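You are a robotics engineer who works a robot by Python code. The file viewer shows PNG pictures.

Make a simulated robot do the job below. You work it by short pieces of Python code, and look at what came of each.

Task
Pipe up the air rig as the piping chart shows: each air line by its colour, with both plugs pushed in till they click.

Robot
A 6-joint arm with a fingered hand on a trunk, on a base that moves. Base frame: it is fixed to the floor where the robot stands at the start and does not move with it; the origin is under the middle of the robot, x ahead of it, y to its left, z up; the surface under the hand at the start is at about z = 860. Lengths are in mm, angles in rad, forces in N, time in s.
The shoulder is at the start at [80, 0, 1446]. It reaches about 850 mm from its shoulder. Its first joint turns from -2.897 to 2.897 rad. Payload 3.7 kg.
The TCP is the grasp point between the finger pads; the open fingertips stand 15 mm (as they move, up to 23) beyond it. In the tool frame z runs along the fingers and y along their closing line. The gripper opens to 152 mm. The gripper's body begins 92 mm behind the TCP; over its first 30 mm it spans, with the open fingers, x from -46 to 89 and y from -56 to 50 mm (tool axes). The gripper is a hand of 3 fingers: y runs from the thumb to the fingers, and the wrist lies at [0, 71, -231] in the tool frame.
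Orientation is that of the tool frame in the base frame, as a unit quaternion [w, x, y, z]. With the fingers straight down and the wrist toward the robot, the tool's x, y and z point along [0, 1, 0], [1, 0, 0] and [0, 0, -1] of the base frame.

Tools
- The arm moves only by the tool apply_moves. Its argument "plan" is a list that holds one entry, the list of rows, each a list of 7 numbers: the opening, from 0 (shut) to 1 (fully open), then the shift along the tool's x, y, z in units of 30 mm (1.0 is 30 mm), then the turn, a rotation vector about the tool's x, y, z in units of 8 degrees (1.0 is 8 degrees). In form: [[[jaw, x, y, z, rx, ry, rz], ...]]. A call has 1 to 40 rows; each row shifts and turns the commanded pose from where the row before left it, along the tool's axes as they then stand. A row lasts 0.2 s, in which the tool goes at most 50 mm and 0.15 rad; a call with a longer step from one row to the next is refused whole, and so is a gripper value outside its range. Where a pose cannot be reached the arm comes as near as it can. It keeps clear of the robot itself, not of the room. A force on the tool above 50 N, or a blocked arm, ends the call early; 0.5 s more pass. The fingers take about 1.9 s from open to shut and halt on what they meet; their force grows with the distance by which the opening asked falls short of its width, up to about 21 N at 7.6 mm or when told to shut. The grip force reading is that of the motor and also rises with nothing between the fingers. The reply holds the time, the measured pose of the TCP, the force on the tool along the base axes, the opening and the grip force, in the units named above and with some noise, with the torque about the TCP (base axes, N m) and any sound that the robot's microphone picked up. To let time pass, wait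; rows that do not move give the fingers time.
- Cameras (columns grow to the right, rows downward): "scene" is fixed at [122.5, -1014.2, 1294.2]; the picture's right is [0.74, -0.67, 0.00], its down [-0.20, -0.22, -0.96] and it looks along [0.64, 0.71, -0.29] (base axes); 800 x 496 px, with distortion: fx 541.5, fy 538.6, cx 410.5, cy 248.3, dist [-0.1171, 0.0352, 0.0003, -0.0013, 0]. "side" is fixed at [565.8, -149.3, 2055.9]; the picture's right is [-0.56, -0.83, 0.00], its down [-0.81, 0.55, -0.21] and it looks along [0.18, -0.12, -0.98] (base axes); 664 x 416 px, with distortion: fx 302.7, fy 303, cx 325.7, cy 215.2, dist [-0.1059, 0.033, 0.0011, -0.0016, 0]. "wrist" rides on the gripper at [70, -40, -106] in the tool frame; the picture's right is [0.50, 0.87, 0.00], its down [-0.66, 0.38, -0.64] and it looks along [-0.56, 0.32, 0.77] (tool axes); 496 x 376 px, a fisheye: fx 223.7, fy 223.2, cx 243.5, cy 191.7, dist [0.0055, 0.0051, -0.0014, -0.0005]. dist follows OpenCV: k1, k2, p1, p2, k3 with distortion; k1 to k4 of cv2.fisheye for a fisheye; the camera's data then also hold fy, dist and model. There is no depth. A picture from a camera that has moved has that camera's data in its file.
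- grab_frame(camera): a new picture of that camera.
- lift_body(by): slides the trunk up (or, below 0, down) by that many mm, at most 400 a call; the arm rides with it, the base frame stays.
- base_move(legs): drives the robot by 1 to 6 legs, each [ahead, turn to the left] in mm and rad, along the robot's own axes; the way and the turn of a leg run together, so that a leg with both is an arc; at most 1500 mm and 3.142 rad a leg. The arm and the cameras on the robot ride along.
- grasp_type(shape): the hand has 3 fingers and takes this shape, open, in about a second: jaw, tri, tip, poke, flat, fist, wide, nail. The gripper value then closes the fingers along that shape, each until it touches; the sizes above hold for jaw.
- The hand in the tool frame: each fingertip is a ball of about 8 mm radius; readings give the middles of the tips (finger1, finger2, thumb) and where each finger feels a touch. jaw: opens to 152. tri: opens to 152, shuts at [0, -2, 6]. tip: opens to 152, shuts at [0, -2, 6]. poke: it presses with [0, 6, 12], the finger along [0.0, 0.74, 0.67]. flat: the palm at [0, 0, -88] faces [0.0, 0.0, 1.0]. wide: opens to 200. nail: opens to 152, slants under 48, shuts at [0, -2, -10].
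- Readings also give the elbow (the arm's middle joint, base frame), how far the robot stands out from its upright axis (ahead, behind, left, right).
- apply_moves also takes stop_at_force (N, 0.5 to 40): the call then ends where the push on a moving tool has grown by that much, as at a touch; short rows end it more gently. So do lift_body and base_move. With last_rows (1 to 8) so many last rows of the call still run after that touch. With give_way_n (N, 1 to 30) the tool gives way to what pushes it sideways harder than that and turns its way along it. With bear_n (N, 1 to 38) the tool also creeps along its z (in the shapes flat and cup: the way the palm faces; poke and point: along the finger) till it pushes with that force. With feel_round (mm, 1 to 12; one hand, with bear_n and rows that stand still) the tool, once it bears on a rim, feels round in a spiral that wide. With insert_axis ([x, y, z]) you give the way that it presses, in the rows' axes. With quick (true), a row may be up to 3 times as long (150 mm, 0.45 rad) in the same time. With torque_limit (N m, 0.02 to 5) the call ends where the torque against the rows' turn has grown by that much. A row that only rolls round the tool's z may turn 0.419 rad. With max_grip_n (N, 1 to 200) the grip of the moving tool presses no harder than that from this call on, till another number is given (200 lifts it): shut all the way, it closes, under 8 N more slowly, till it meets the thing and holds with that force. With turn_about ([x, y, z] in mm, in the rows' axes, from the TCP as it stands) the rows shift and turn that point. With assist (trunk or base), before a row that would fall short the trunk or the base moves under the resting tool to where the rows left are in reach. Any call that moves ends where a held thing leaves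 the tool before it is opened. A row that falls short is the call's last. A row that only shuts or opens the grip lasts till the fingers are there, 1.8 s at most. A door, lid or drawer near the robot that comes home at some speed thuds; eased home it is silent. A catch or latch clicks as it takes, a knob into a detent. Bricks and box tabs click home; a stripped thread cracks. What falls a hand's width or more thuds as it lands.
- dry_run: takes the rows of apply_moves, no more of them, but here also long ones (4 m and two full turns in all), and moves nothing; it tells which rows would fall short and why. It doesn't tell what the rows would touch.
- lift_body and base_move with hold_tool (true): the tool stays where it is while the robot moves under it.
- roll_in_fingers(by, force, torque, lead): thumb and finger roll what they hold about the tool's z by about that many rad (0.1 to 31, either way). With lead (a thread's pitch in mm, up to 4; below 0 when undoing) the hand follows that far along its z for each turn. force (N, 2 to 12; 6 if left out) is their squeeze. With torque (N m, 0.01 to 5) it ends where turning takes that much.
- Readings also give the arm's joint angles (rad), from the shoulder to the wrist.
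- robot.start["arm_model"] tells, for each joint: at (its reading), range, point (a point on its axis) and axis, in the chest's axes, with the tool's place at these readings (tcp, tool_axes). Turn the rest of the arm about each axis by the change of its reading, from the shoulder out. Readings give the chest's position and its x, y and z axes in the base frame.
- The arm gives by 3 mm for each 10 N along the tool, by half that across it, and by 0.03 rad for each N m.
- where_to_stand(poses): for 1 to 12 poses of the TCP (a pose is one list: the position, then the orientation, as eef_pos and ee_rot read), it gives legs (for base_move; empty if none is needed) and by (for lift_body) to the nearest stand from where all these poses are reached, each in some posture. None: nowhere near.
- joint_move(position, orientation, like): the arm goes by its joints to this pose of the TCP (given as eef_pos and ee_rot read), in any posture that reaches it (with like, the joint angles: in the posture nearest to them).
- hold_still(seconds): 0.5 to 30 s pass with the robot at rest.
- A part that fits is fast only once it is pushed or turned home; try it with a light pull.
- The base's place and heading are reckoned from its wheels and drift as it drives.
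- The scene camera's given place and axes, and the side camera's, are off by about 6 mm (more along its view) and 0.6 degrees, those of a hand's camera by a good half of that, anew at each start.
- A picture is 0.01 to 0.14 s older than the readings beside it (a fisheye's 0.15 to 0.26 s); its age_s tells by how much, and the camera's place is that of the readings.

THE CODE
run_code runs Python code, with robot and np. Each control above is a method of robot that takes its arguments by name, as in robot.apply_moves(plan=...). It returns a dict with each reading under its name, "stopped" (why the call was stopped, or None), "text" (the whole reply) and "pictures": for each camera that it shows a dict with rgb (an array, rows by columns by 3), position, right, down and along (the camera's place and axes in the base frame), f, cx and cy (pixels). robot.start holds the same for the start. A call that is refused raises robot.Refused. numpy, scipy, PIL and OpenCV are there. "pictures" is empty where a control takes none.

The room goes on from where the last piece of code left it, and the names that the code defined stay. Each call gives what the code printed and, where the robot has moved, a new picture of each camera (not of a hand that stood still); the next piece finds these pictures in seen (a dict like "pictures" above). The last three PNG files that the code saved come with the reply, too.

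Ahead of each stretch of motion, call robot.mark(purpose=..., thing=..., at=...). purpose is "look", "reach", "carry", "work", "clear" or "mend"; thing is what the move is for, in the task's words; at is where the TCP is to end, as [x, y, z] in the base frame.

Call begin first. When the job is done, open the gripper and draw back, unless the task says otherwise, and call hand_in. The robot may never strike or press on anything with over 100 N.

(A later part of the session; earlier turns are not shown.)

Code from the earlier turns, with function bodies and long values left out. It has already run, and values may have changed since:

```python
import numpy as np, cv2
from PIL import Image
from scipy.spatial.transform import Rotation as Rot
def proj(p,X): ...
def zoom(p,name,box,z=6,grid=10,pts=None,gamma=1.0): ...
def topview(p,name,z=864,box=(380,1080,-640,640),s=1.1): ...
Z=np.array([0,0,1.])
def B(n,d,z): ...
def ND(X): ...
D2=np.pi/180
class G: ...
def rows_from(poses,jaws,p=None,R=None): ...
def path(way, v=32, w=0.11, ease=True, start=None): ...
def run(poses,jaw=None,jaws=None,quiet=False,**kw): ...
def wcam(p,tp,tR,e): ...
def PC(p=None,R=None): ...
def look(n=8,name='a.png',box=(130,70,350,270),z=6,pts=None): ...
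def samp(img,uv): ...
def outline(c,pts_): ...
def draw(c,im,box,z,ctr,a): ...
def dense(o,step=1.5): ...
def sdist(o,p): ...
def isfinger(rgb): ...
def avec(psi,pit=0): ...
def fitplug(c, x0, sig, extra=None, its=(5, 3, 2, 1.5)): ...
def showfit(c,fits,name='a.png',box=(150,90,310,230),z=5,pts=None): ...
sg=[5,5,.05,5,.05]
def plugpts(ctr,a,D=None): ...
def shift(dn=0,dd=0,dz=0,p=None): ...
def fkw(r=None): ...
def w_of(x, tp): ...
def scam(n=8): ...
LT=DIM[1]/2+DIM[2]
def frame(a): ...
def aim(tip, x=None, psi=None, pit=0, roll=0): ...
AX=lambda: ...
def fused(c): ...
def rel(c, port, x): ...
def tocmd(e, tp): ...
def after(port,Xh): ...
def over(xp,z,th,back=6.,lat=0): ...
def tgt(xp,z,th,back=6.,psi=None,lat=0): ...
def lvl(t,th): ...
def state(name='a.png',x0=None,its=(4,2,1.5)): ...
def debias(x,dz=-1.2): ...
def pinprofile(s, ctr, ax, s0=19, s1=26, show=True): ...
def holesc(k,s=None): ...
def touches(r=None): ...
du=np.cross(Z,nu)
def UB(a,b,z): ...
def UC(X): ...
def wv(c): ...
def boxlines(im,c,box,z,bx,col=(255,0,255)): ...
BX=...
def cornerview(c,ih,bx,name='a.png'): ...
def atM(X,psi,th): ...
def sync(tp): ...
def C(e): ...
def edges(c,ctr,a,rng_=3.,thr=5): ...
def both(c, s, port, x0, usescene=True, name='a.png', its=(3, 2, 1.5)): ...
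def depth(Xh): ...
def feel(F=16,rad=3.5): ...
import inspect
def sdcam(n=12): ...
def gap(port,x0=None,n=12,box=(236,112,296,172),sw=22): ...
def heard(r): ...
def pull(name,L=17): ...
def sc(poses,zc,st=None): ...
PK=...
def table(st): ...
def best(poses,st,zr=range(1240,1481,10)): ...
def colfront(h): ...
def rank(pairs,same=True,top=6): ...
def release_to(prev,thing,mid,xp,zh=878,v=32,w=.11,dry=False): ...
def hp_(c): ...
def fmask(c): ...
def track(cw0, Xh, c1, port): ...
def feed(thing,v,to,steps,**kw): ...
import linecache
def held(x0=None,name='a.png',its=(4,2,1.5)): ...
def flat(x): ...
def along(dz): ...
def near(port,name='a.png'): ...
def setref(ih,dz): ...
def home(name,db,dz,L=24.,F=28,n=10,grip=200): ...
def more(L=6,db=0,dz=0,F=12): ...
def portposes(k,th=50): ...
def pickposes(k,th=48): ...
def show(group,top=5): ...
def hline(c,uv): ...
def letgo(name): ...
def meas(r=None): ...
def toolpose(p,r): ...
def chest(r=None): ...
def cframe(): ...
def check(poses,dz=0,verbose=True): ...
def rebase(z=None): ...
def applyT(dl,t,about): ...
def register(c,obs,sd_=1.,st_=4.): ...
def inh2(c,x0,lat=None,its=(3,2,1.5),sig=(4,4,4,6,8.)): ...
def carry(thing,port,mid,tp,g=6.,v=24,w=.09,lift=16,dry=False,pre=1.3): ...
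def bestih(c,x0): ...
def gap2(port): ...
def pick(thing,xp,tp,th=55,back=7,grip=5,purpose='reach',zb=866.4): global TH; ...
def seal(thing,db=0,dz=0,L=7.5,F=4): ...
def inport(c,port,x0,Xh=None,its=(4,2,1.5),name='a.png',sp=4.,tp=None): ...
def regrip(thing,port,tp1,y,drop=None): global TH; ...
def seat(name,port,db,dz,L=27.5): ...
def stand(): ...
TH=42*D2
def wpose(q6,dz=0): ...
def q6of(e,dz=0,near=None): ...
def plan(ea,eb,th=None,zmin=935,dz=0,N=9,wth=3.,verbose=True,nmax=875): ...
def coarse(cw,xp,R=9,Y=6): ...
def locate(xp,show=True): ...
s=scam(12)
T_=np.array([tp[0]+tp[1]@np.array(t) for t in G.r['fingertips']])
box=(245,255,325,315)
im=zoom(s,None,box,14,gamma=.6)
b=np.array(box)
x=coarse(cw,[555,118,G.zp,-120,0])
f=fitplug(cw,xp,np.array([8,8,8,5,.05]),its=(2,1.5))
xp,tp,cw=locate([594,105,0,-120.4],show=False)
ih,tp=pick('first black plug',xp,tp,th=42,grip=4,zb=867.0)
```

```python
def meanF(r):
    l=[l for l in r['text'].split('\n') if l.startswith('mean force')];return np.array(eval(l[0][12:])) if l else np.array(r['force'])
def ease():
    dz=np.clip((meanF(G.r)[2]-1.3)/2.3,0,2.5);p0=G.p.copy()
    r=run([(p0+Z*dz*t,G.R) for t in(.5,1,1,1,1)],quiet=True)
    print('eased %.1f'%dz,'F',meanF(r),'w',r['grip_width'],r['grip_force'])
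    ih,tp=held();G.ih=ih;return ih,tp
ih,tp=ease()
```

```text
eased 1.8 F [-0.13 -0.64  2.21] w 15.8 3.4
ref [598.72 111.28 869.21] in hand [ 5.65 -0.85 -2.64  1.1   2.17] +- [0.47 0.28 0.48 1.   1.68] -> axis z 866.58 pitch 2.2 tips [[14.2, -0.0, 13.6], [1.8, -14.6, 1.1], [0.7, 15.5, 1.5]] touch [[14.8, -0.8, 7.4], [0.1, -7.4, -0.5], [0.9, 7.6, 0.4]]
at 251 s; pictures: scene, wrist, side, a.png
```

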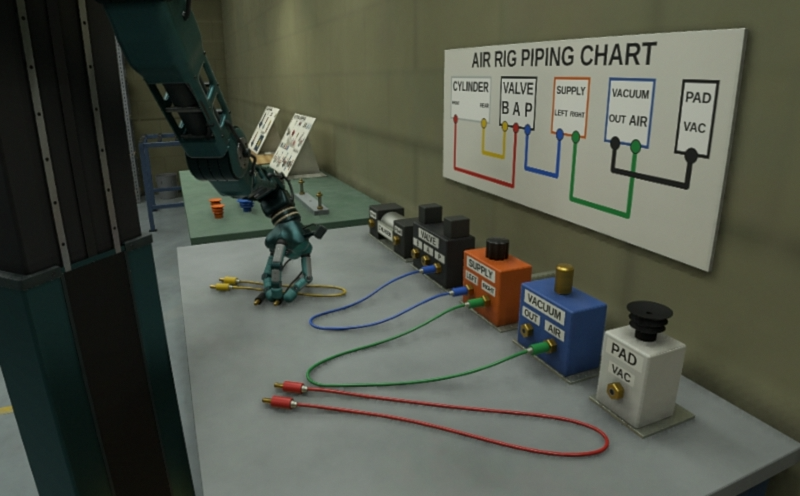

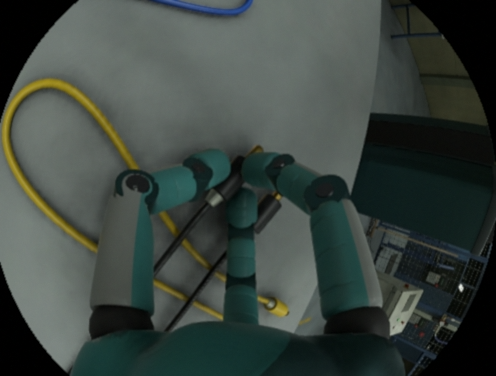

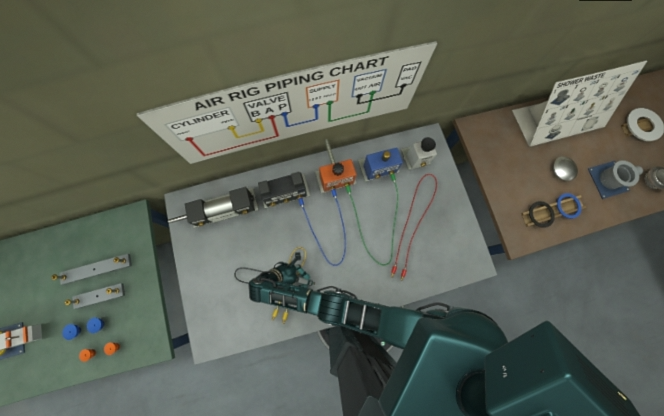

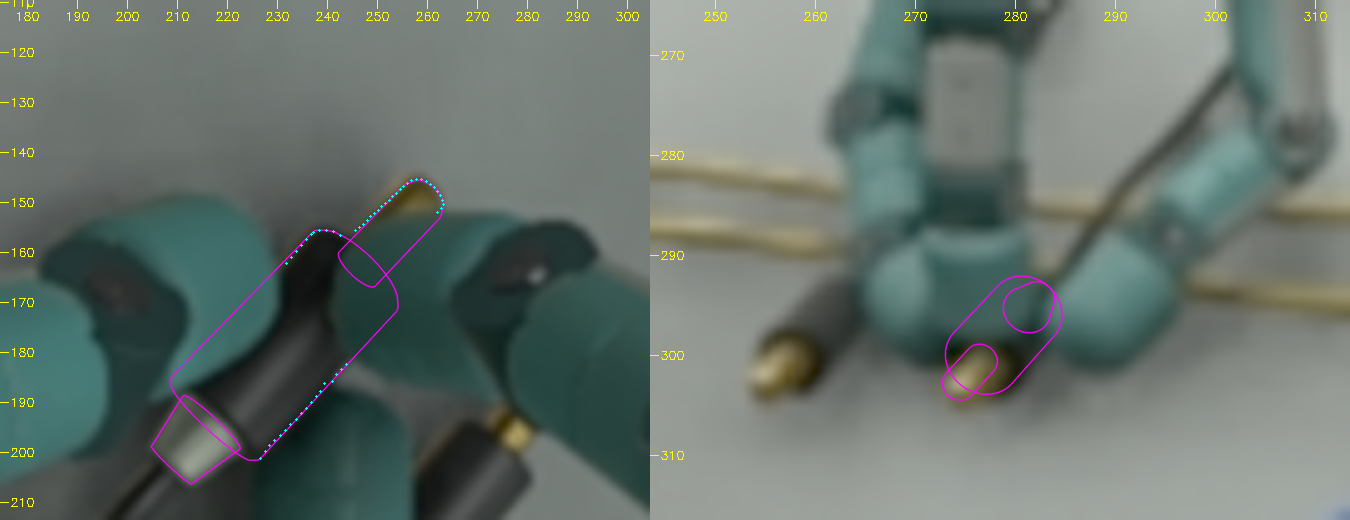

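```python
def longway(port,tp,zup=42,zmin=945,g=6,N=9,nmax=870,wth=2.5,dz=0,verbose=True,back=45,zb=26):
    X=G.X[port];x=flat(G.ih);x[2]-=.7;x[1]=-1.07;th=TH/D2
    ea=(tp[0]+Z*zup,tp[1]);eb=aim(X-AX()*(g+back)+Z*zb,x,psi=4)
    return [ea]+plan(ea,eb,th=th,wth=wth,zmin=zmin,N=N,nmax=nmax,dz=dz,verbose=verbose)
mid=longway('OUT',tp)
P=carry('','OUT',mid,tp,v=30,w=.12,dry=True,pre=.8);print(len(P))
for i in range(0,len(P),40):print(robot.dry_run(plan=[rows_from(P,[0]*len(P))[:40]])['text'][:200]) if i==0 else None
```

```text
[659. 100. 933.] head -138 pitch -3 roll 6
[713.  81. 945.] head -157 pitch -7 roll 13
[757.  53. 947.] head -179 pitch -10 roll 20
[793.  19. 946.] head 156 pitch -9 roll 27
[821. -20. 945.] head 130 pitch -4 roll 32
[840. -65. 945.] head 105 pitch 1 roll 32
[ 852. -115.  945.] head 79 pitch 7 roll 27
[ 855. -168.  945.] head 53 pitch 9 roll 18
[ 848. -222.  941.] head 28 pitch 6 roll 8
[ 832. -276.  933.] head 4 pitch 0 roll 0
rows 45 min margin 0.11 min elbow z 1117.0 min q4 0.75 max dq 0.14 end [-0.3   0.27  1.39  0.67 -1.65  0.41]
45
every row is in reach
fingertips at the last pose, as now bent (base frame): [[721.0, -523.0, 947.0], [705.0, -533.0, 935.0], [711.0, -505.0, 935.0]]
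at 251 s; pictures: scene, wrist, side
```

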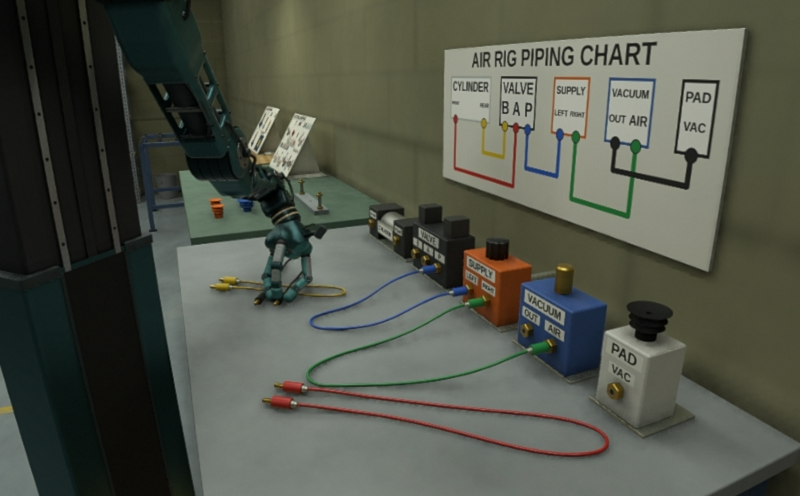

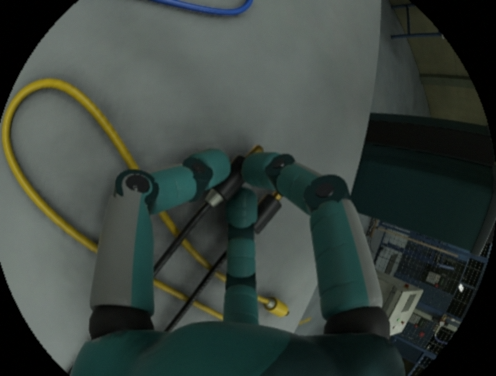

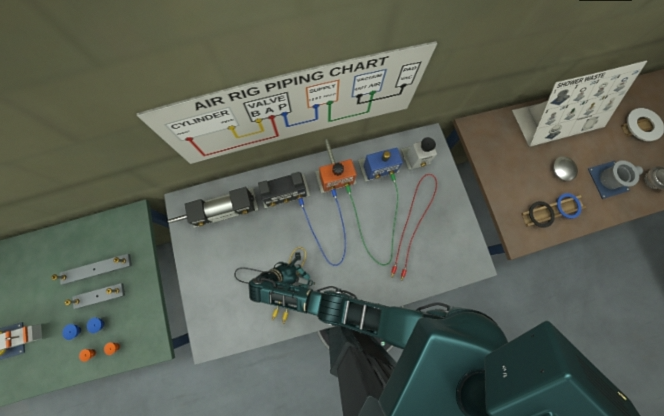

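```python
o_=G.p-tp[0]+Z*.8;G.oc=o_
P0=[shift(0,0,1.5),shift(0,0,4)]
P=P0+path([(G.p+Z*16,G.R)]+[(p+o_,R) for p,R in mid[:13]],v=30,w=.12,start=P0[-1]);check(P)
robot.mark(purpose='carry',thing='first black plug to VACUUM OUT',at=list(map(float,aim(G.X['OUT']-AX()*6)[0])))
r=run(P)
if not r['stopped']:
    c=look(8,name=None);x=bestih(c,G.ih);print(x)
```

```text
rows 26 min margin 0.11 min elbow z 1138.0 min q4 0.75 max dq 0.12 end [-0.66  0.36  1.39  0.28 -1.9  -1.14]
t 257.1 stop None ND [833.67 -65.25 954.7 ] err [ 1.04 -1.33 -1.6 ] 0.004 F [-0.22  0.03 -0.4 ] w 16.2 2.9 tips [[7.7, 5.2, 5.9], [-14.1, 8.2, 5.0], [0.1, -16.4, 5.4]] q [-0.653, 0.358, 0.0, 1.381, 0.284, -1.888, -1.143] chest z 1446.7
   > touch: [[4.8, 1.8, 12.4], [-12.6, 1.6, 6.5], [-3.5, -10.5, 7.1]]
   > joints allow a turn about the tool's z of: [0.349, -1.745]
[ 5.77 -0.7  -7.07  3.72  9.06]
at 257 s; pictures: scene, wrist, side
```

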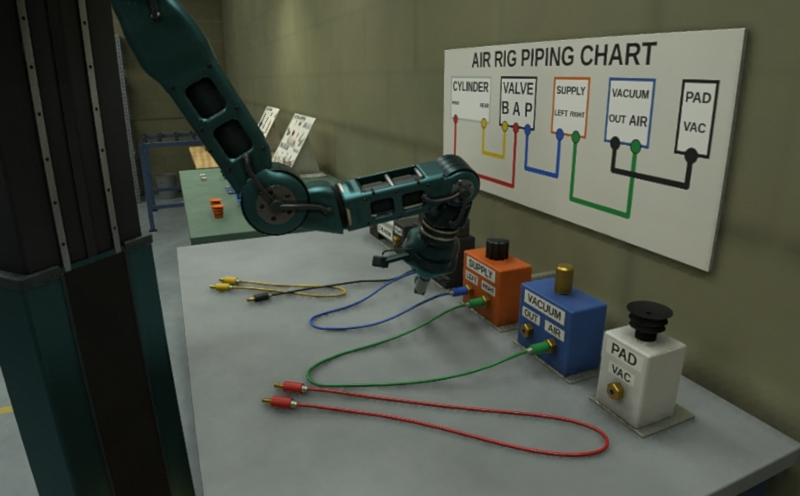

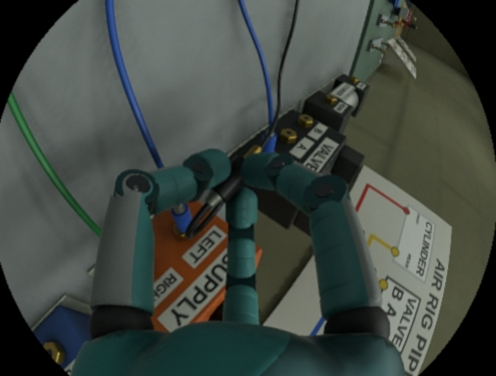

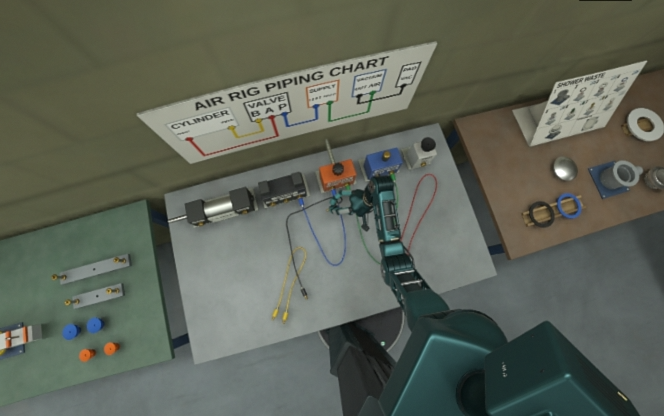

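```python
ih,tp=held(x,its=(3,2,1.5))
zoom(c,'b.png',(150,100,330,270),5,gamma=.55)
sd=sdcam();topview(sd,'c.png',z=880,box=(440,980,-400,340),s=1.5);
```

```text
ref [840.2  -66.72 945.  ] in hand [ 6.24 -0.8  -7.29  2.87  7.65] +- [0.56 0.28 0.49 1.43 2.57] -> axis z 939.50 pitch 6.8 tips [[14.1, -0.7, 12.8], [0.5, -14.2, 1.8], [0.8, 14.3, 1.5]] touch [[15.3, 0.8, 5.2], [0.1, -7.7, -0.6], [1.8, 7.3, 0.2]]
at 257 s; pictures: a.png, b.png, c.png
```

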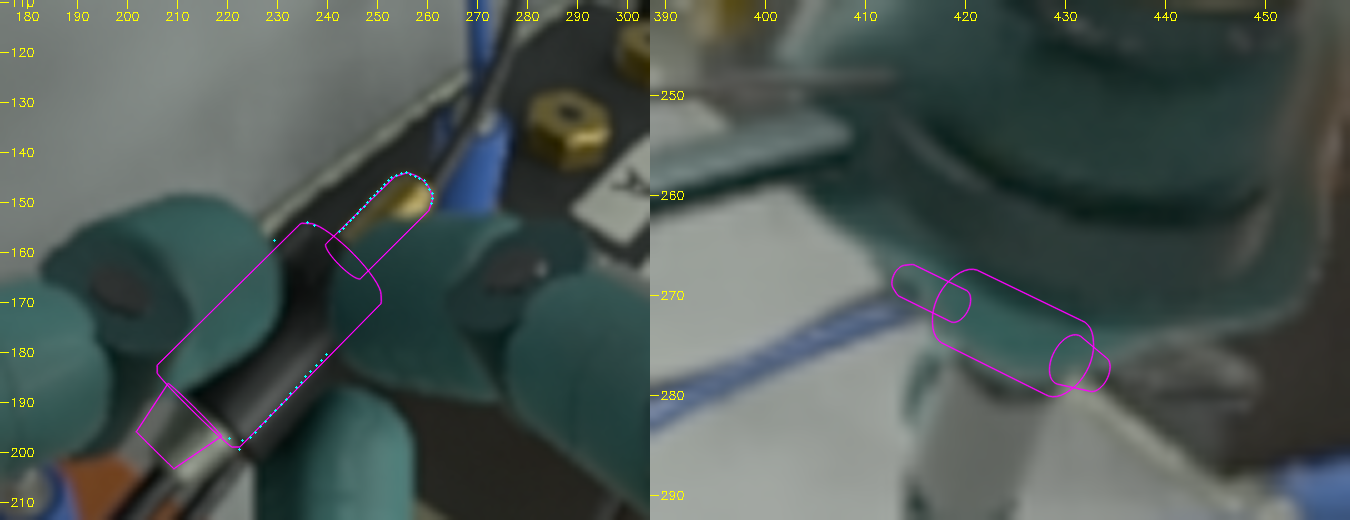

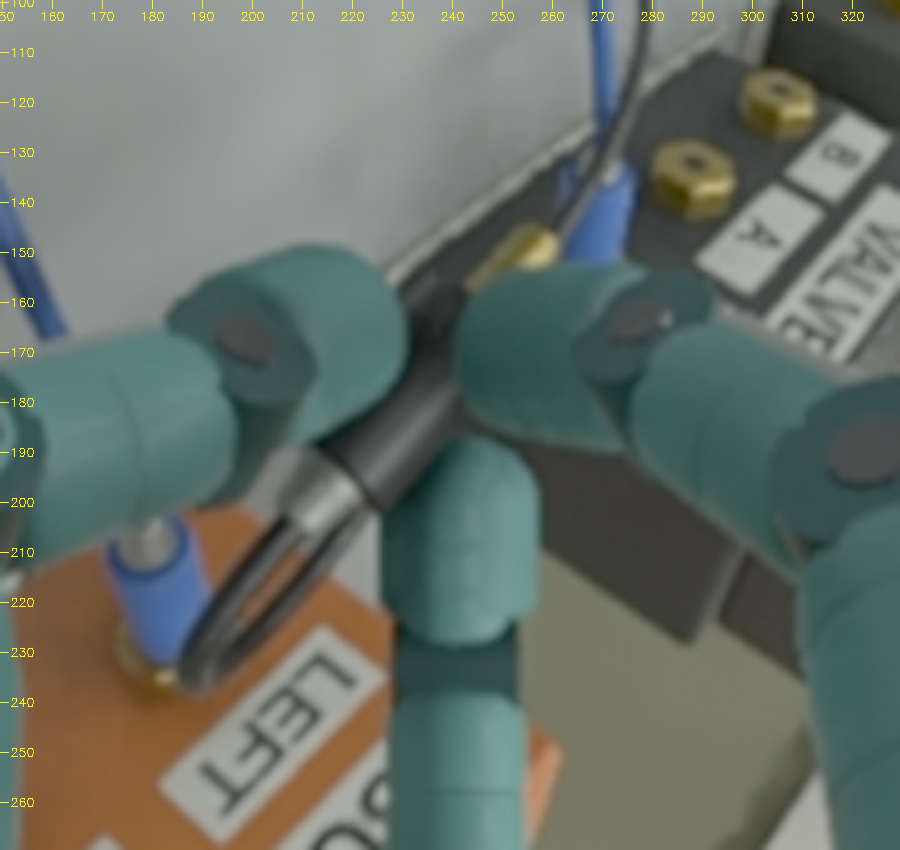

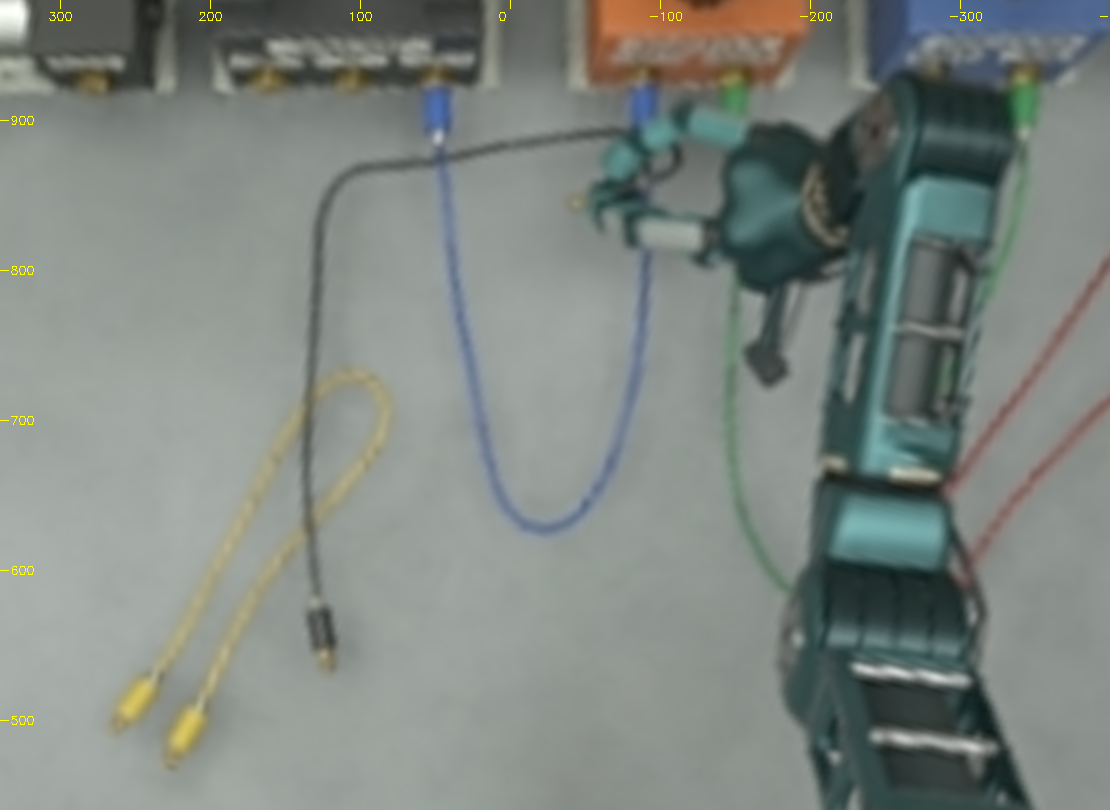

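```python
P=path([(p+G.oc,R) for p,R in mid[13:]],v=28,w=.11);check(P)
r=run(P)
c=look(8,name=None);zoom(c,'b.png',(130,90,330,290),4.5,gamma=.55)
s=scam();zoom(s,'a.png',(380,250,560,380),6,gamma=.6);
```

```text
rows 20 min margin 0.11 min elbow z 1117.0 min q4 1.4 max dq 0.09 end [-0.23  0.18  1.62  0.69 -1.85  0.38]
t 261.6 stop None ND [ 836.   -276.15  946.1 ] err [ 1.97  0.03 -0.4 ] 0.007 F [-0.44 -0.88 -0.2 ] w 16.2 3.2 tips [[8.3, 5.2, 5.8], [-14.1, 8.2, 5.0], [0.1, -16.4, 5.4]] q [-0.227, 0.183, 0.0, 1.613, 0.686, -1.843, 0.382] chest z 1446.7
   > touch: [[4.5, 1.9, 11.9], [-12.3, 2.2, 6.7], [-4.2, -11.0, 5.8]]
   > joints allow a turn about the tool's z of: [2.443, -3.316]
at 262 s; pictures: scene, wrist, side, b.png, a.png
```

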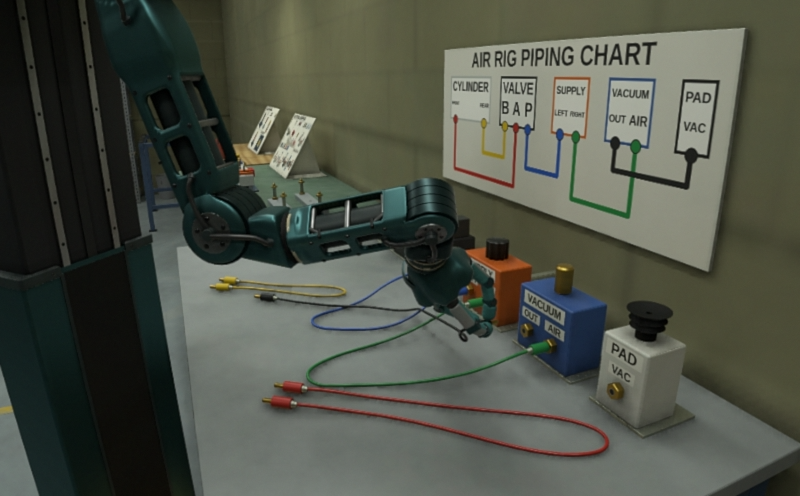

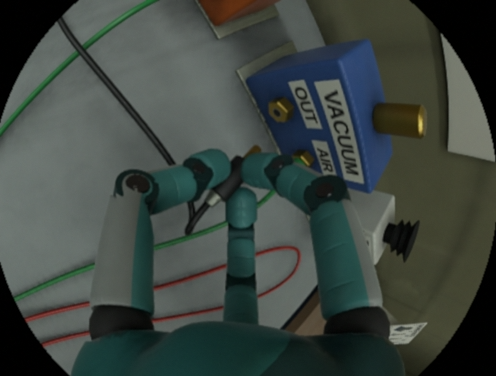

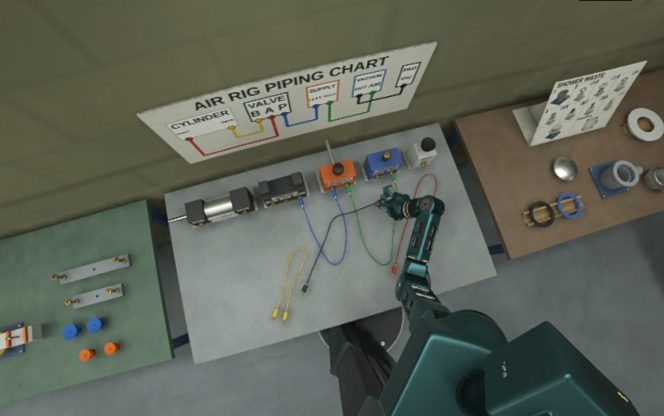

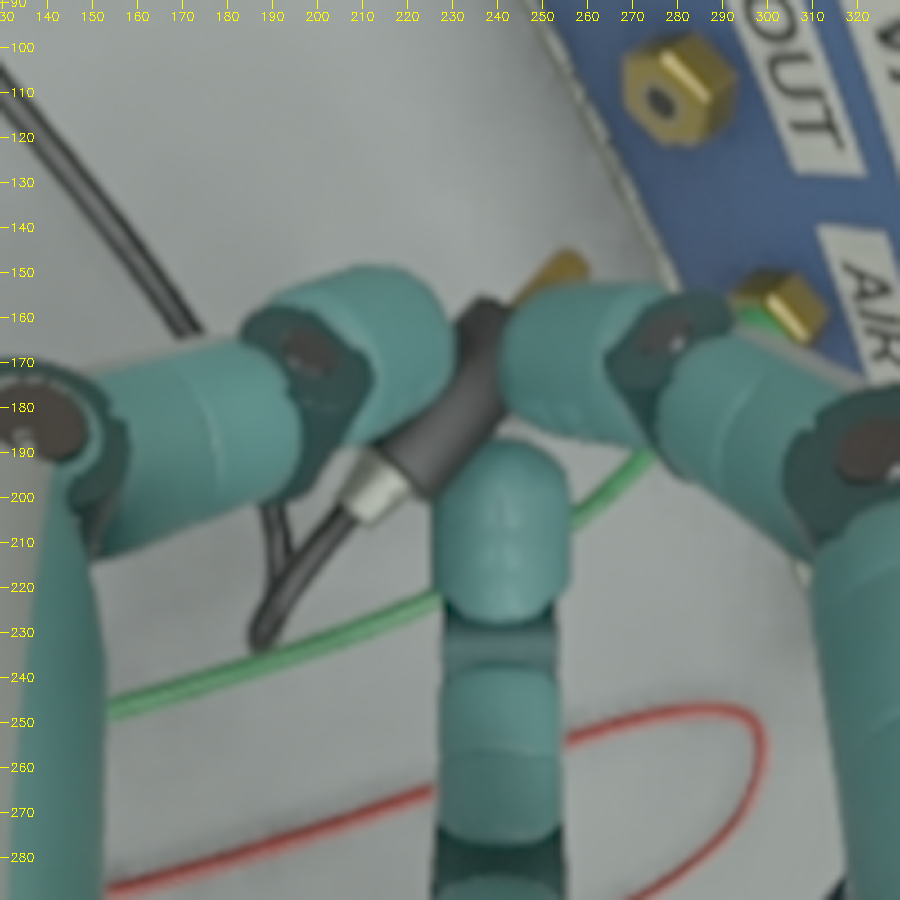

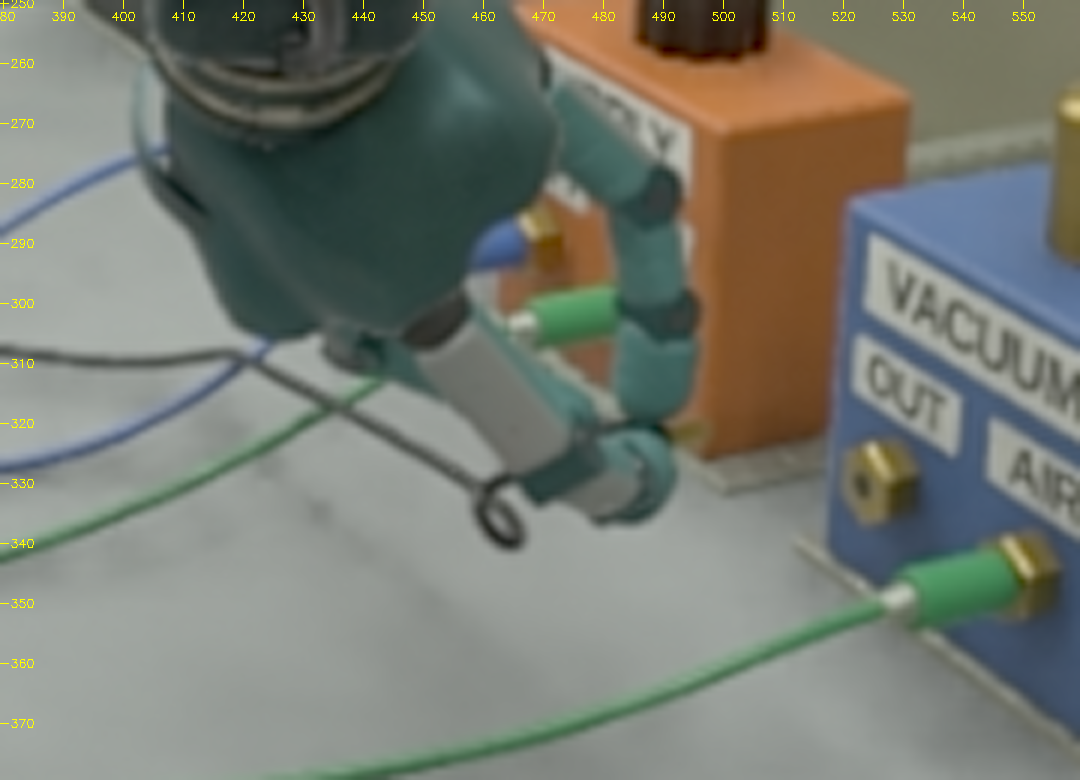

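```python
c=look(12,name=None);tp=fused(c);x=bestih(c,G.ih);print(x);G.ih=x
X=G.X['OUT'];o=G.p-tp[0];x=G.ih.copy();x[3]-=.6*2;x[4]-=2
e=aim(X-AX()*6,x);e1=aim(X-AX()*20+Z*1-du*2,x);e2=aim(X-AX()*33+Z*20-du*38,x)
P=path([(p+o,R) for p,R in(e2,e1,e)],v=14,w=.06);P+=[P[-1]];check(P)
robot.mark(purpose='carry',thing='first black plug to VACUUM OUT',at=list(map(float,e[0])))
r=run(P,quiet=True);print(r['stopped'],r['grip_width'],r['grip_force'],ND(np.array(r['force'])))
if not r['stopped']:ih=gap2('OUT')
```

```text
[ 5.34 -0.93 -3.82  2.05  0.12]
rows 11 min margin 0.16 min elbow z 1117.0 min q4 1.4 max dq 0.04 end [-0.3   0.25  1.4   0.69 -1.61  0.4 ]
None 14.7 3.0 [-0.92  0.22  0.4 ]
hole [-1.75 -1.25] 124 Xh-map [-0.82 -0.99  0.  ] 
ih [ 5.54 -0.75 -4.47  3.15 -6.57] [0.37 0.27 0.47 0.82 1.34] f1 [12.09  0.33 11.56] 
tip-hole [-4.81  1.61 -3.65] yaw,pitch [ 2.1 -4.8] z of 3 readings [919.2 918.5 916.6]
[-0.57 -0.33] [[12.1, 0.3, 11.6], [1.4, -13.5, 1.6], [0.8, 14.3, 1.5]]
at 264 s; pictures: scene, wrist, side, a.png
```

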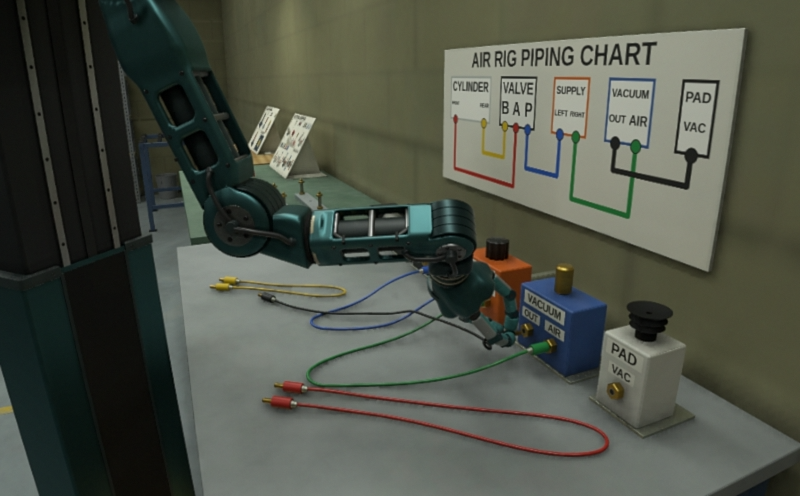

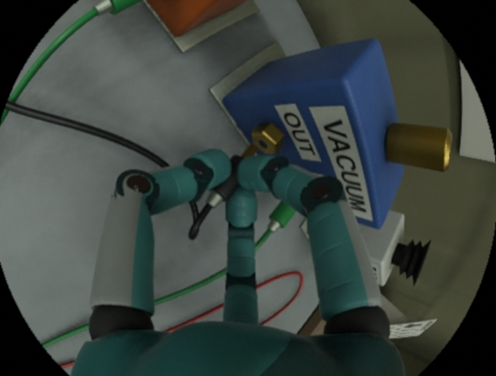

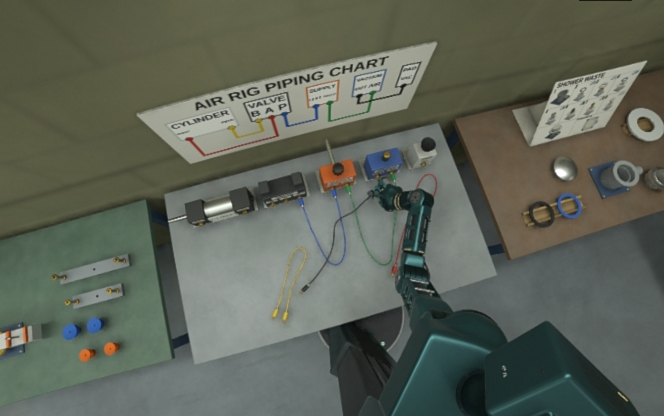

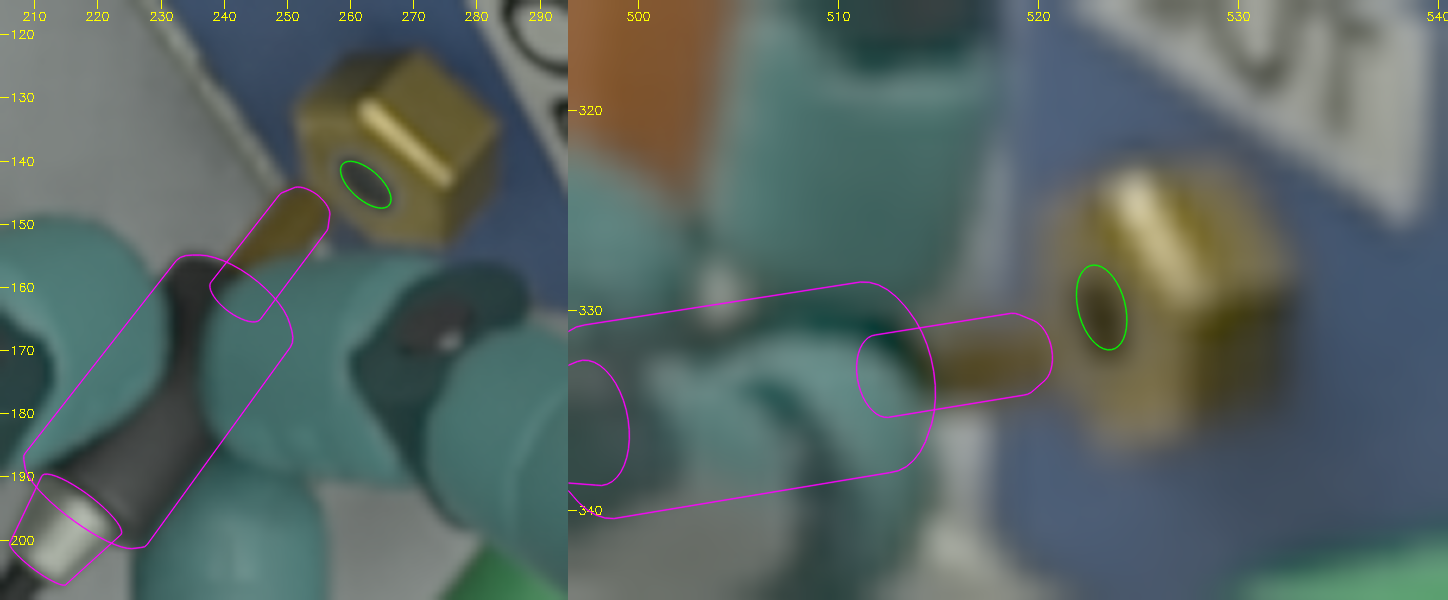

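```python
def approach(thing,v,to=-1.6,pit=-1.,steps=4):
    cw0,Xh,ih0,tp0=G.ref;ct,ax=w_of(G.ihn,tp0);tip=ct+ax*LT
    aw=avec(G.psi,pit*D2);k=np.cross(ax,aw);ang=np.linalg.norm(k);rv=k*(.8 if ang>.03 else 0)
    dv_=AX()*(to-v[0])-du*v[1]-Z*v[2];lat=-du*v[1]-Z*v[2];P=[]
    for i in range(1,steps+1):
        t=min(1,i/(steps-1));M=Rot.from_rotvec(rv*t).as_matrix();P.append((G.p+(M@(tp0[0]-tip)+tip-tp0[0])+AX()*(to-v[0])*i/steps+lat*t,M@G.R))
    robot.mark(purpose='work',thing=thing,at=list(map(float,tp0[0]+P[-1][0]-G.p)))
    return run(P+[P[-1]],quiet=True)
v=setref(ih,.8)
r=approach('first black plug into VACUUM OUT',v,-2.)
v,tp1=near('OUT')
```

```text
tip-hole used [-5.31  2.08 -2.85]
track 4162 corr [ 0.44 -0.23  0.16 -0.04 -0.07  0.02] rms 0.018 of 0.18
tip-hole [-2.27 -0.62 -0.47] shift in hand [-0.07 -0.02 -0.07 -0.03 -0.51] F [-0.   -0.63 -0.6 ] w 14.7 3.2 [[12.1, 0.3, 11.6], [1.4, -13.5, 1.6], [0.8, 14.3, 1.5]]
at 266 s; pictures: scene, wrist, side, a.png
```

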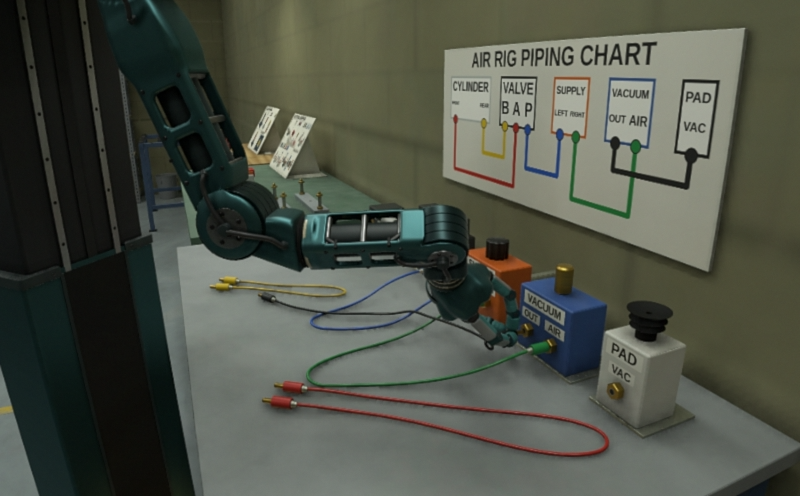

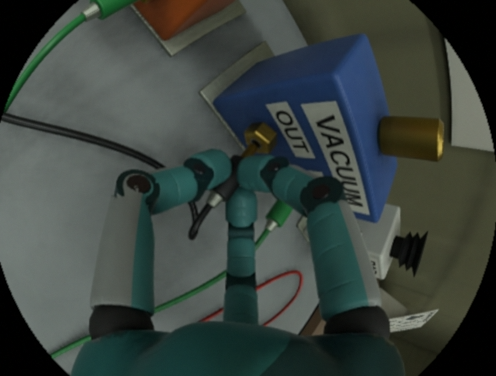

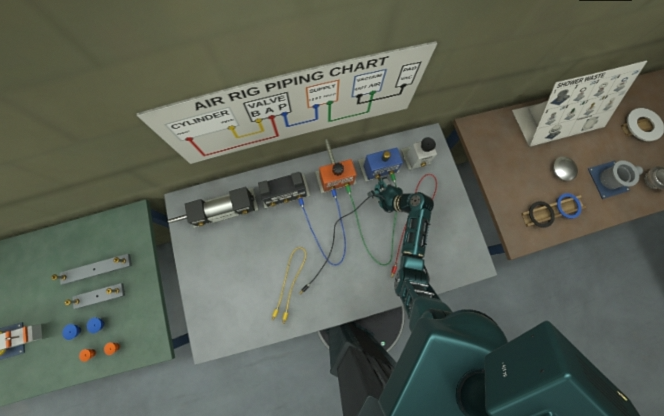

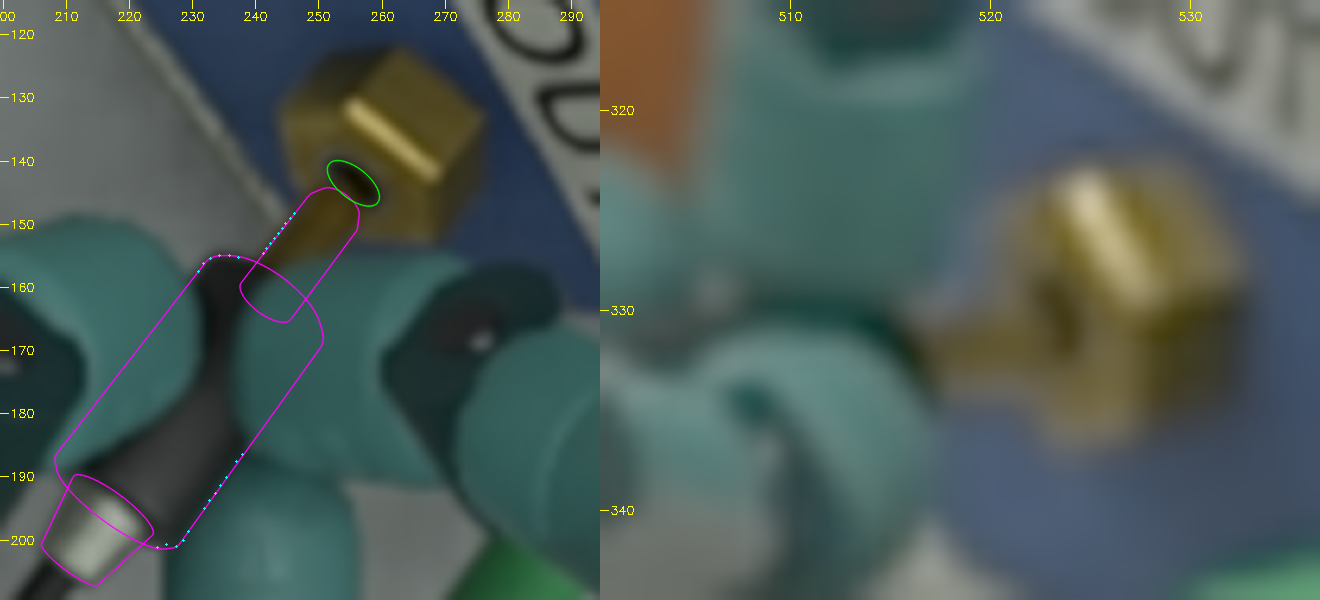

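```python
r=feed('first black plug into VACUUM OUT',v*[1,.8,.9],1.2,4)
v,tp1=near('OUT')
if np.hypot(v[1],v[2])<.8 and abs(G.ihn[0]-G.ref[2][0])<.6:
    r=feed('first black plug into VACUUM OUT',v*[1,.5,.5],4.2,4,stop_at_force=2.5);print(r['stopped'])
    v,tp1=near('OUT')
```

```text
track 3920 corr [ 0.53 -0.14  0.27 -0.06 -0.06 -0.04] rms 0.019 of 0.18
tip-hole [ 2.52 -0.14 -0.1 ] shift in hand [-0.13 -0.03 -0.28 -0.08 -0.13] F [ 0.95 -0.    0.5 ] w 14.2 3.1 [[10.4, -0.9, 10.6], [1.4, -13.5, 1.6], [0.8, 14.3, 1.5]]
stopped in row 5: the held thing left the tool; the commanded pose is now the measured one
track 3795 corr [ 0.1  -0.5   0.63 -0.14 -0.   -0.03] rms 0.019 of 0.178
tip-hole [ 5.63  0.33 -0.57] shift in hand [ 1.69  0.11 -0.92  0.05 -0.22] F [-0.32 -0.63  0.1 ] w 1.7 0.0 [[12.4, 0.1, 9.0], [2.8, -9.8, 2.6], [4.3, 9.8, 1.8]]
at 269 s; pictures: scene, wrist, side, a.png
```

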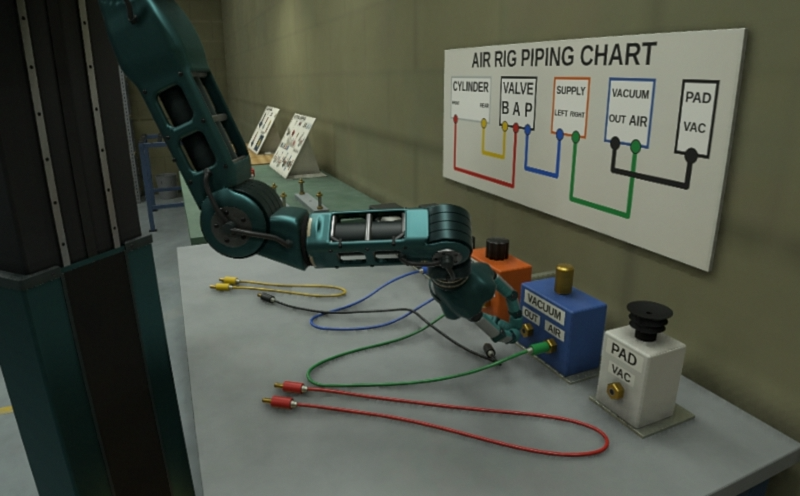

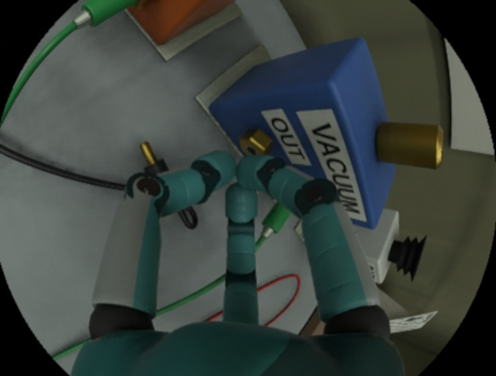

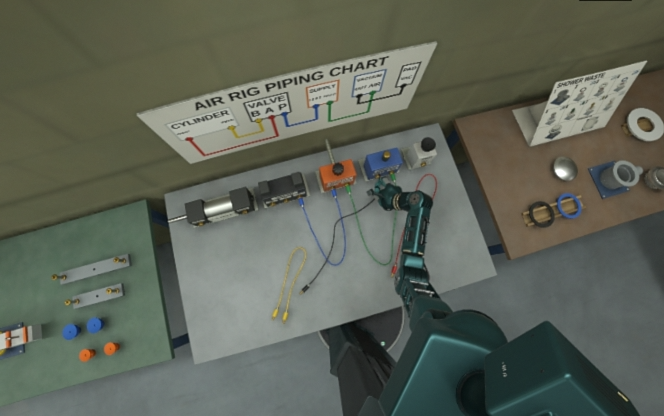

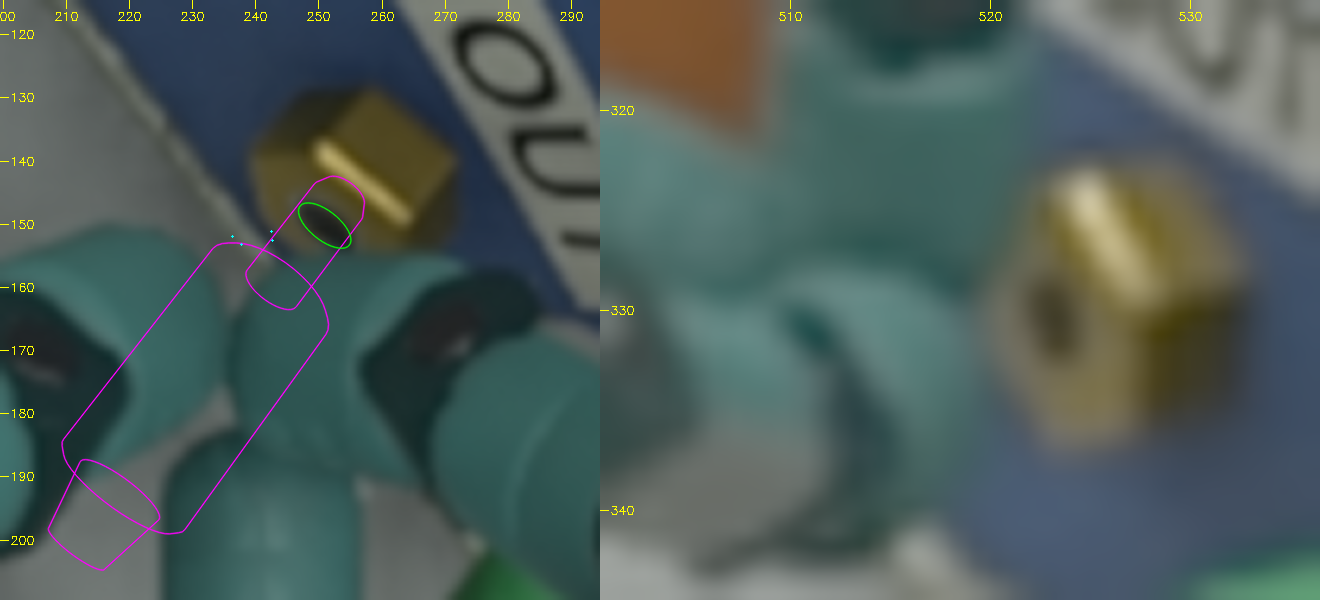

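```python
for i in(48,49,50,51):
    L=linecache.getlines('code%d'%i);out=[];skip=False
    for l in L:
        if l.startswith('def '):skip=True;continue
        if skip and l.startswith(' '):continue
        skip=False;out.append(l.rstrip()[:260])
    print(i,'\n'.join(out))
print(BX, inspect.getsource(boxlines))
sd=sdcam();s=scam();topview(sd,'a.png',z=870,box=(440,980,-560,340),s=1.4);
```

```text
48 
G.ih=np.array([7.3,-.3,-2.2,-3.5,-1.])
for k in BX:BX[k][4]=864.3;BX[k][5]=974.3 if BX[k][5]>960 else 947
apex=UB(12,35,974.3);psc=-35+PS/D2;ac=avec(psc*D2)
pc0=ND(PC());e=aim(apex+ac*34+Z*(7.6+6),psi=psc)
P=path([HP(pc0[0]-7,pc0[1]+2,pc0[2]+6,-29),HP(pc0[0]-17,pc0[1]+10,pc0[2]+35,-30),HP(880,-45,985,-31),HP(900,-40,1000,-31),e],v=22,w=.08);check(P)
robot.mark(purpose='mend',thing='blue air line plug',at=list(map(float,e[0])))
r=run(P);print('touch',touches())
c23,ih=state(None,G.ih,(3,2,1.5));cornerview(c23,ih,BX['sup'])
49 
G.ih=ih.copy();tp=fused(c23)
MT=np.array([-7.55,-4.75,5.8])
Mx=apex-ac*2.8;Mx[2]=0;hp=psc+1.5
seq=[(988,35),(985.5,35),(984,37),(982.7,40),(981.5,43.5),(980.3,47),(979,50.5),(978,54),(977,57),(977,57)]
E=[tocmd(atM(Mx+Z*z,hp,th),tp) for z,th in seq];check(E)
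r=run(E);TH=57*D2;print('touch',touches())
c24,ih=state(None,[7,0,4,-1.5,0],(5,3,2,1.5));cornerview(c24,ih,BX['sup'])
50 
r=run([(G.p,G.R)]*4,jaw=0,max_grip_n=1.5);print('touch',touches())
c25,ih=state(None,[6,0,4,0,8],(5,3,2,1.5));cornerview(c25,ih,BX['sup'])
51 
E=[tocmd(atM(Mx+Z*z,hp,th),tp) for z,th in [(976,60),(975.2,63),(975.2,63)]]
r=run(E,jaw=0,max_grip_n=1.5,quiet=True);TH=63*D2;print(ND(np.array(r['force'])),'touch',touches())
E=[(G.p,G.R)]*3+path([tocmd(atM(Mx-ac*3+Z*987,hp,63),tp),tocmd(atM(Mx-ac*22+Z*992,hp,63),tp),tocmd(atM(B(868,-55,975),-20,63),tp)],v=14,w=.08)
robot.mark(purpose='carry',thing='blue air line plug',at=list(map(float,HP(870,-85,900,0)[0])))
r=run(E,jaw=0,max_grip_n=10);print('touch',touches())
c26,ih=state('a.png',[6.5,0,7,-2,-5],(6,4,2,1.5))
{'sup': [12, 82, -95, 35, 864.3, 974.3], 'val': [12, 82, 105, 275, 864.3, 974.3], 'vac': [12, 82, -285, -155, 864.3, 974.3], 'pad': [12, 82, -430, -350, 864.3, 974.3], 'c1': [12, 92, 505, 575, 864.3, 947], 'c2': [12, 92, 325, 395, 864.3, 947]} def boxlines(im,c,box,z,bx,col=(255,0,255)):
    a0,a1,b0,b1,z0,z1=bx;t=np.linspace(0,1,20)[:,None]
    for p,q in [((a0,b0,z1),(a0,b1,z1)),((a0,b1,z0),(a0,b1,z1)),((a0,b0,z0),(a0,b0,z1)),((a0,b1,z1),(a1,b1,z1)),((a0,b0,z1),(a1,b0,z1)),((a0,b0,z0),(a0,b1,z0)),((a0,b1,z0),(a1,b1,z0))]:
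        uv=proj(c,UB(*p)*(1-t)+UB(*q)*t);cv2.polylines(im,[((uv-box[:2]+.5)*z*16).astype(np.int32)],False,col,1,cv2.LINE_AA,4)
at 269 s; pictures: a.png
```

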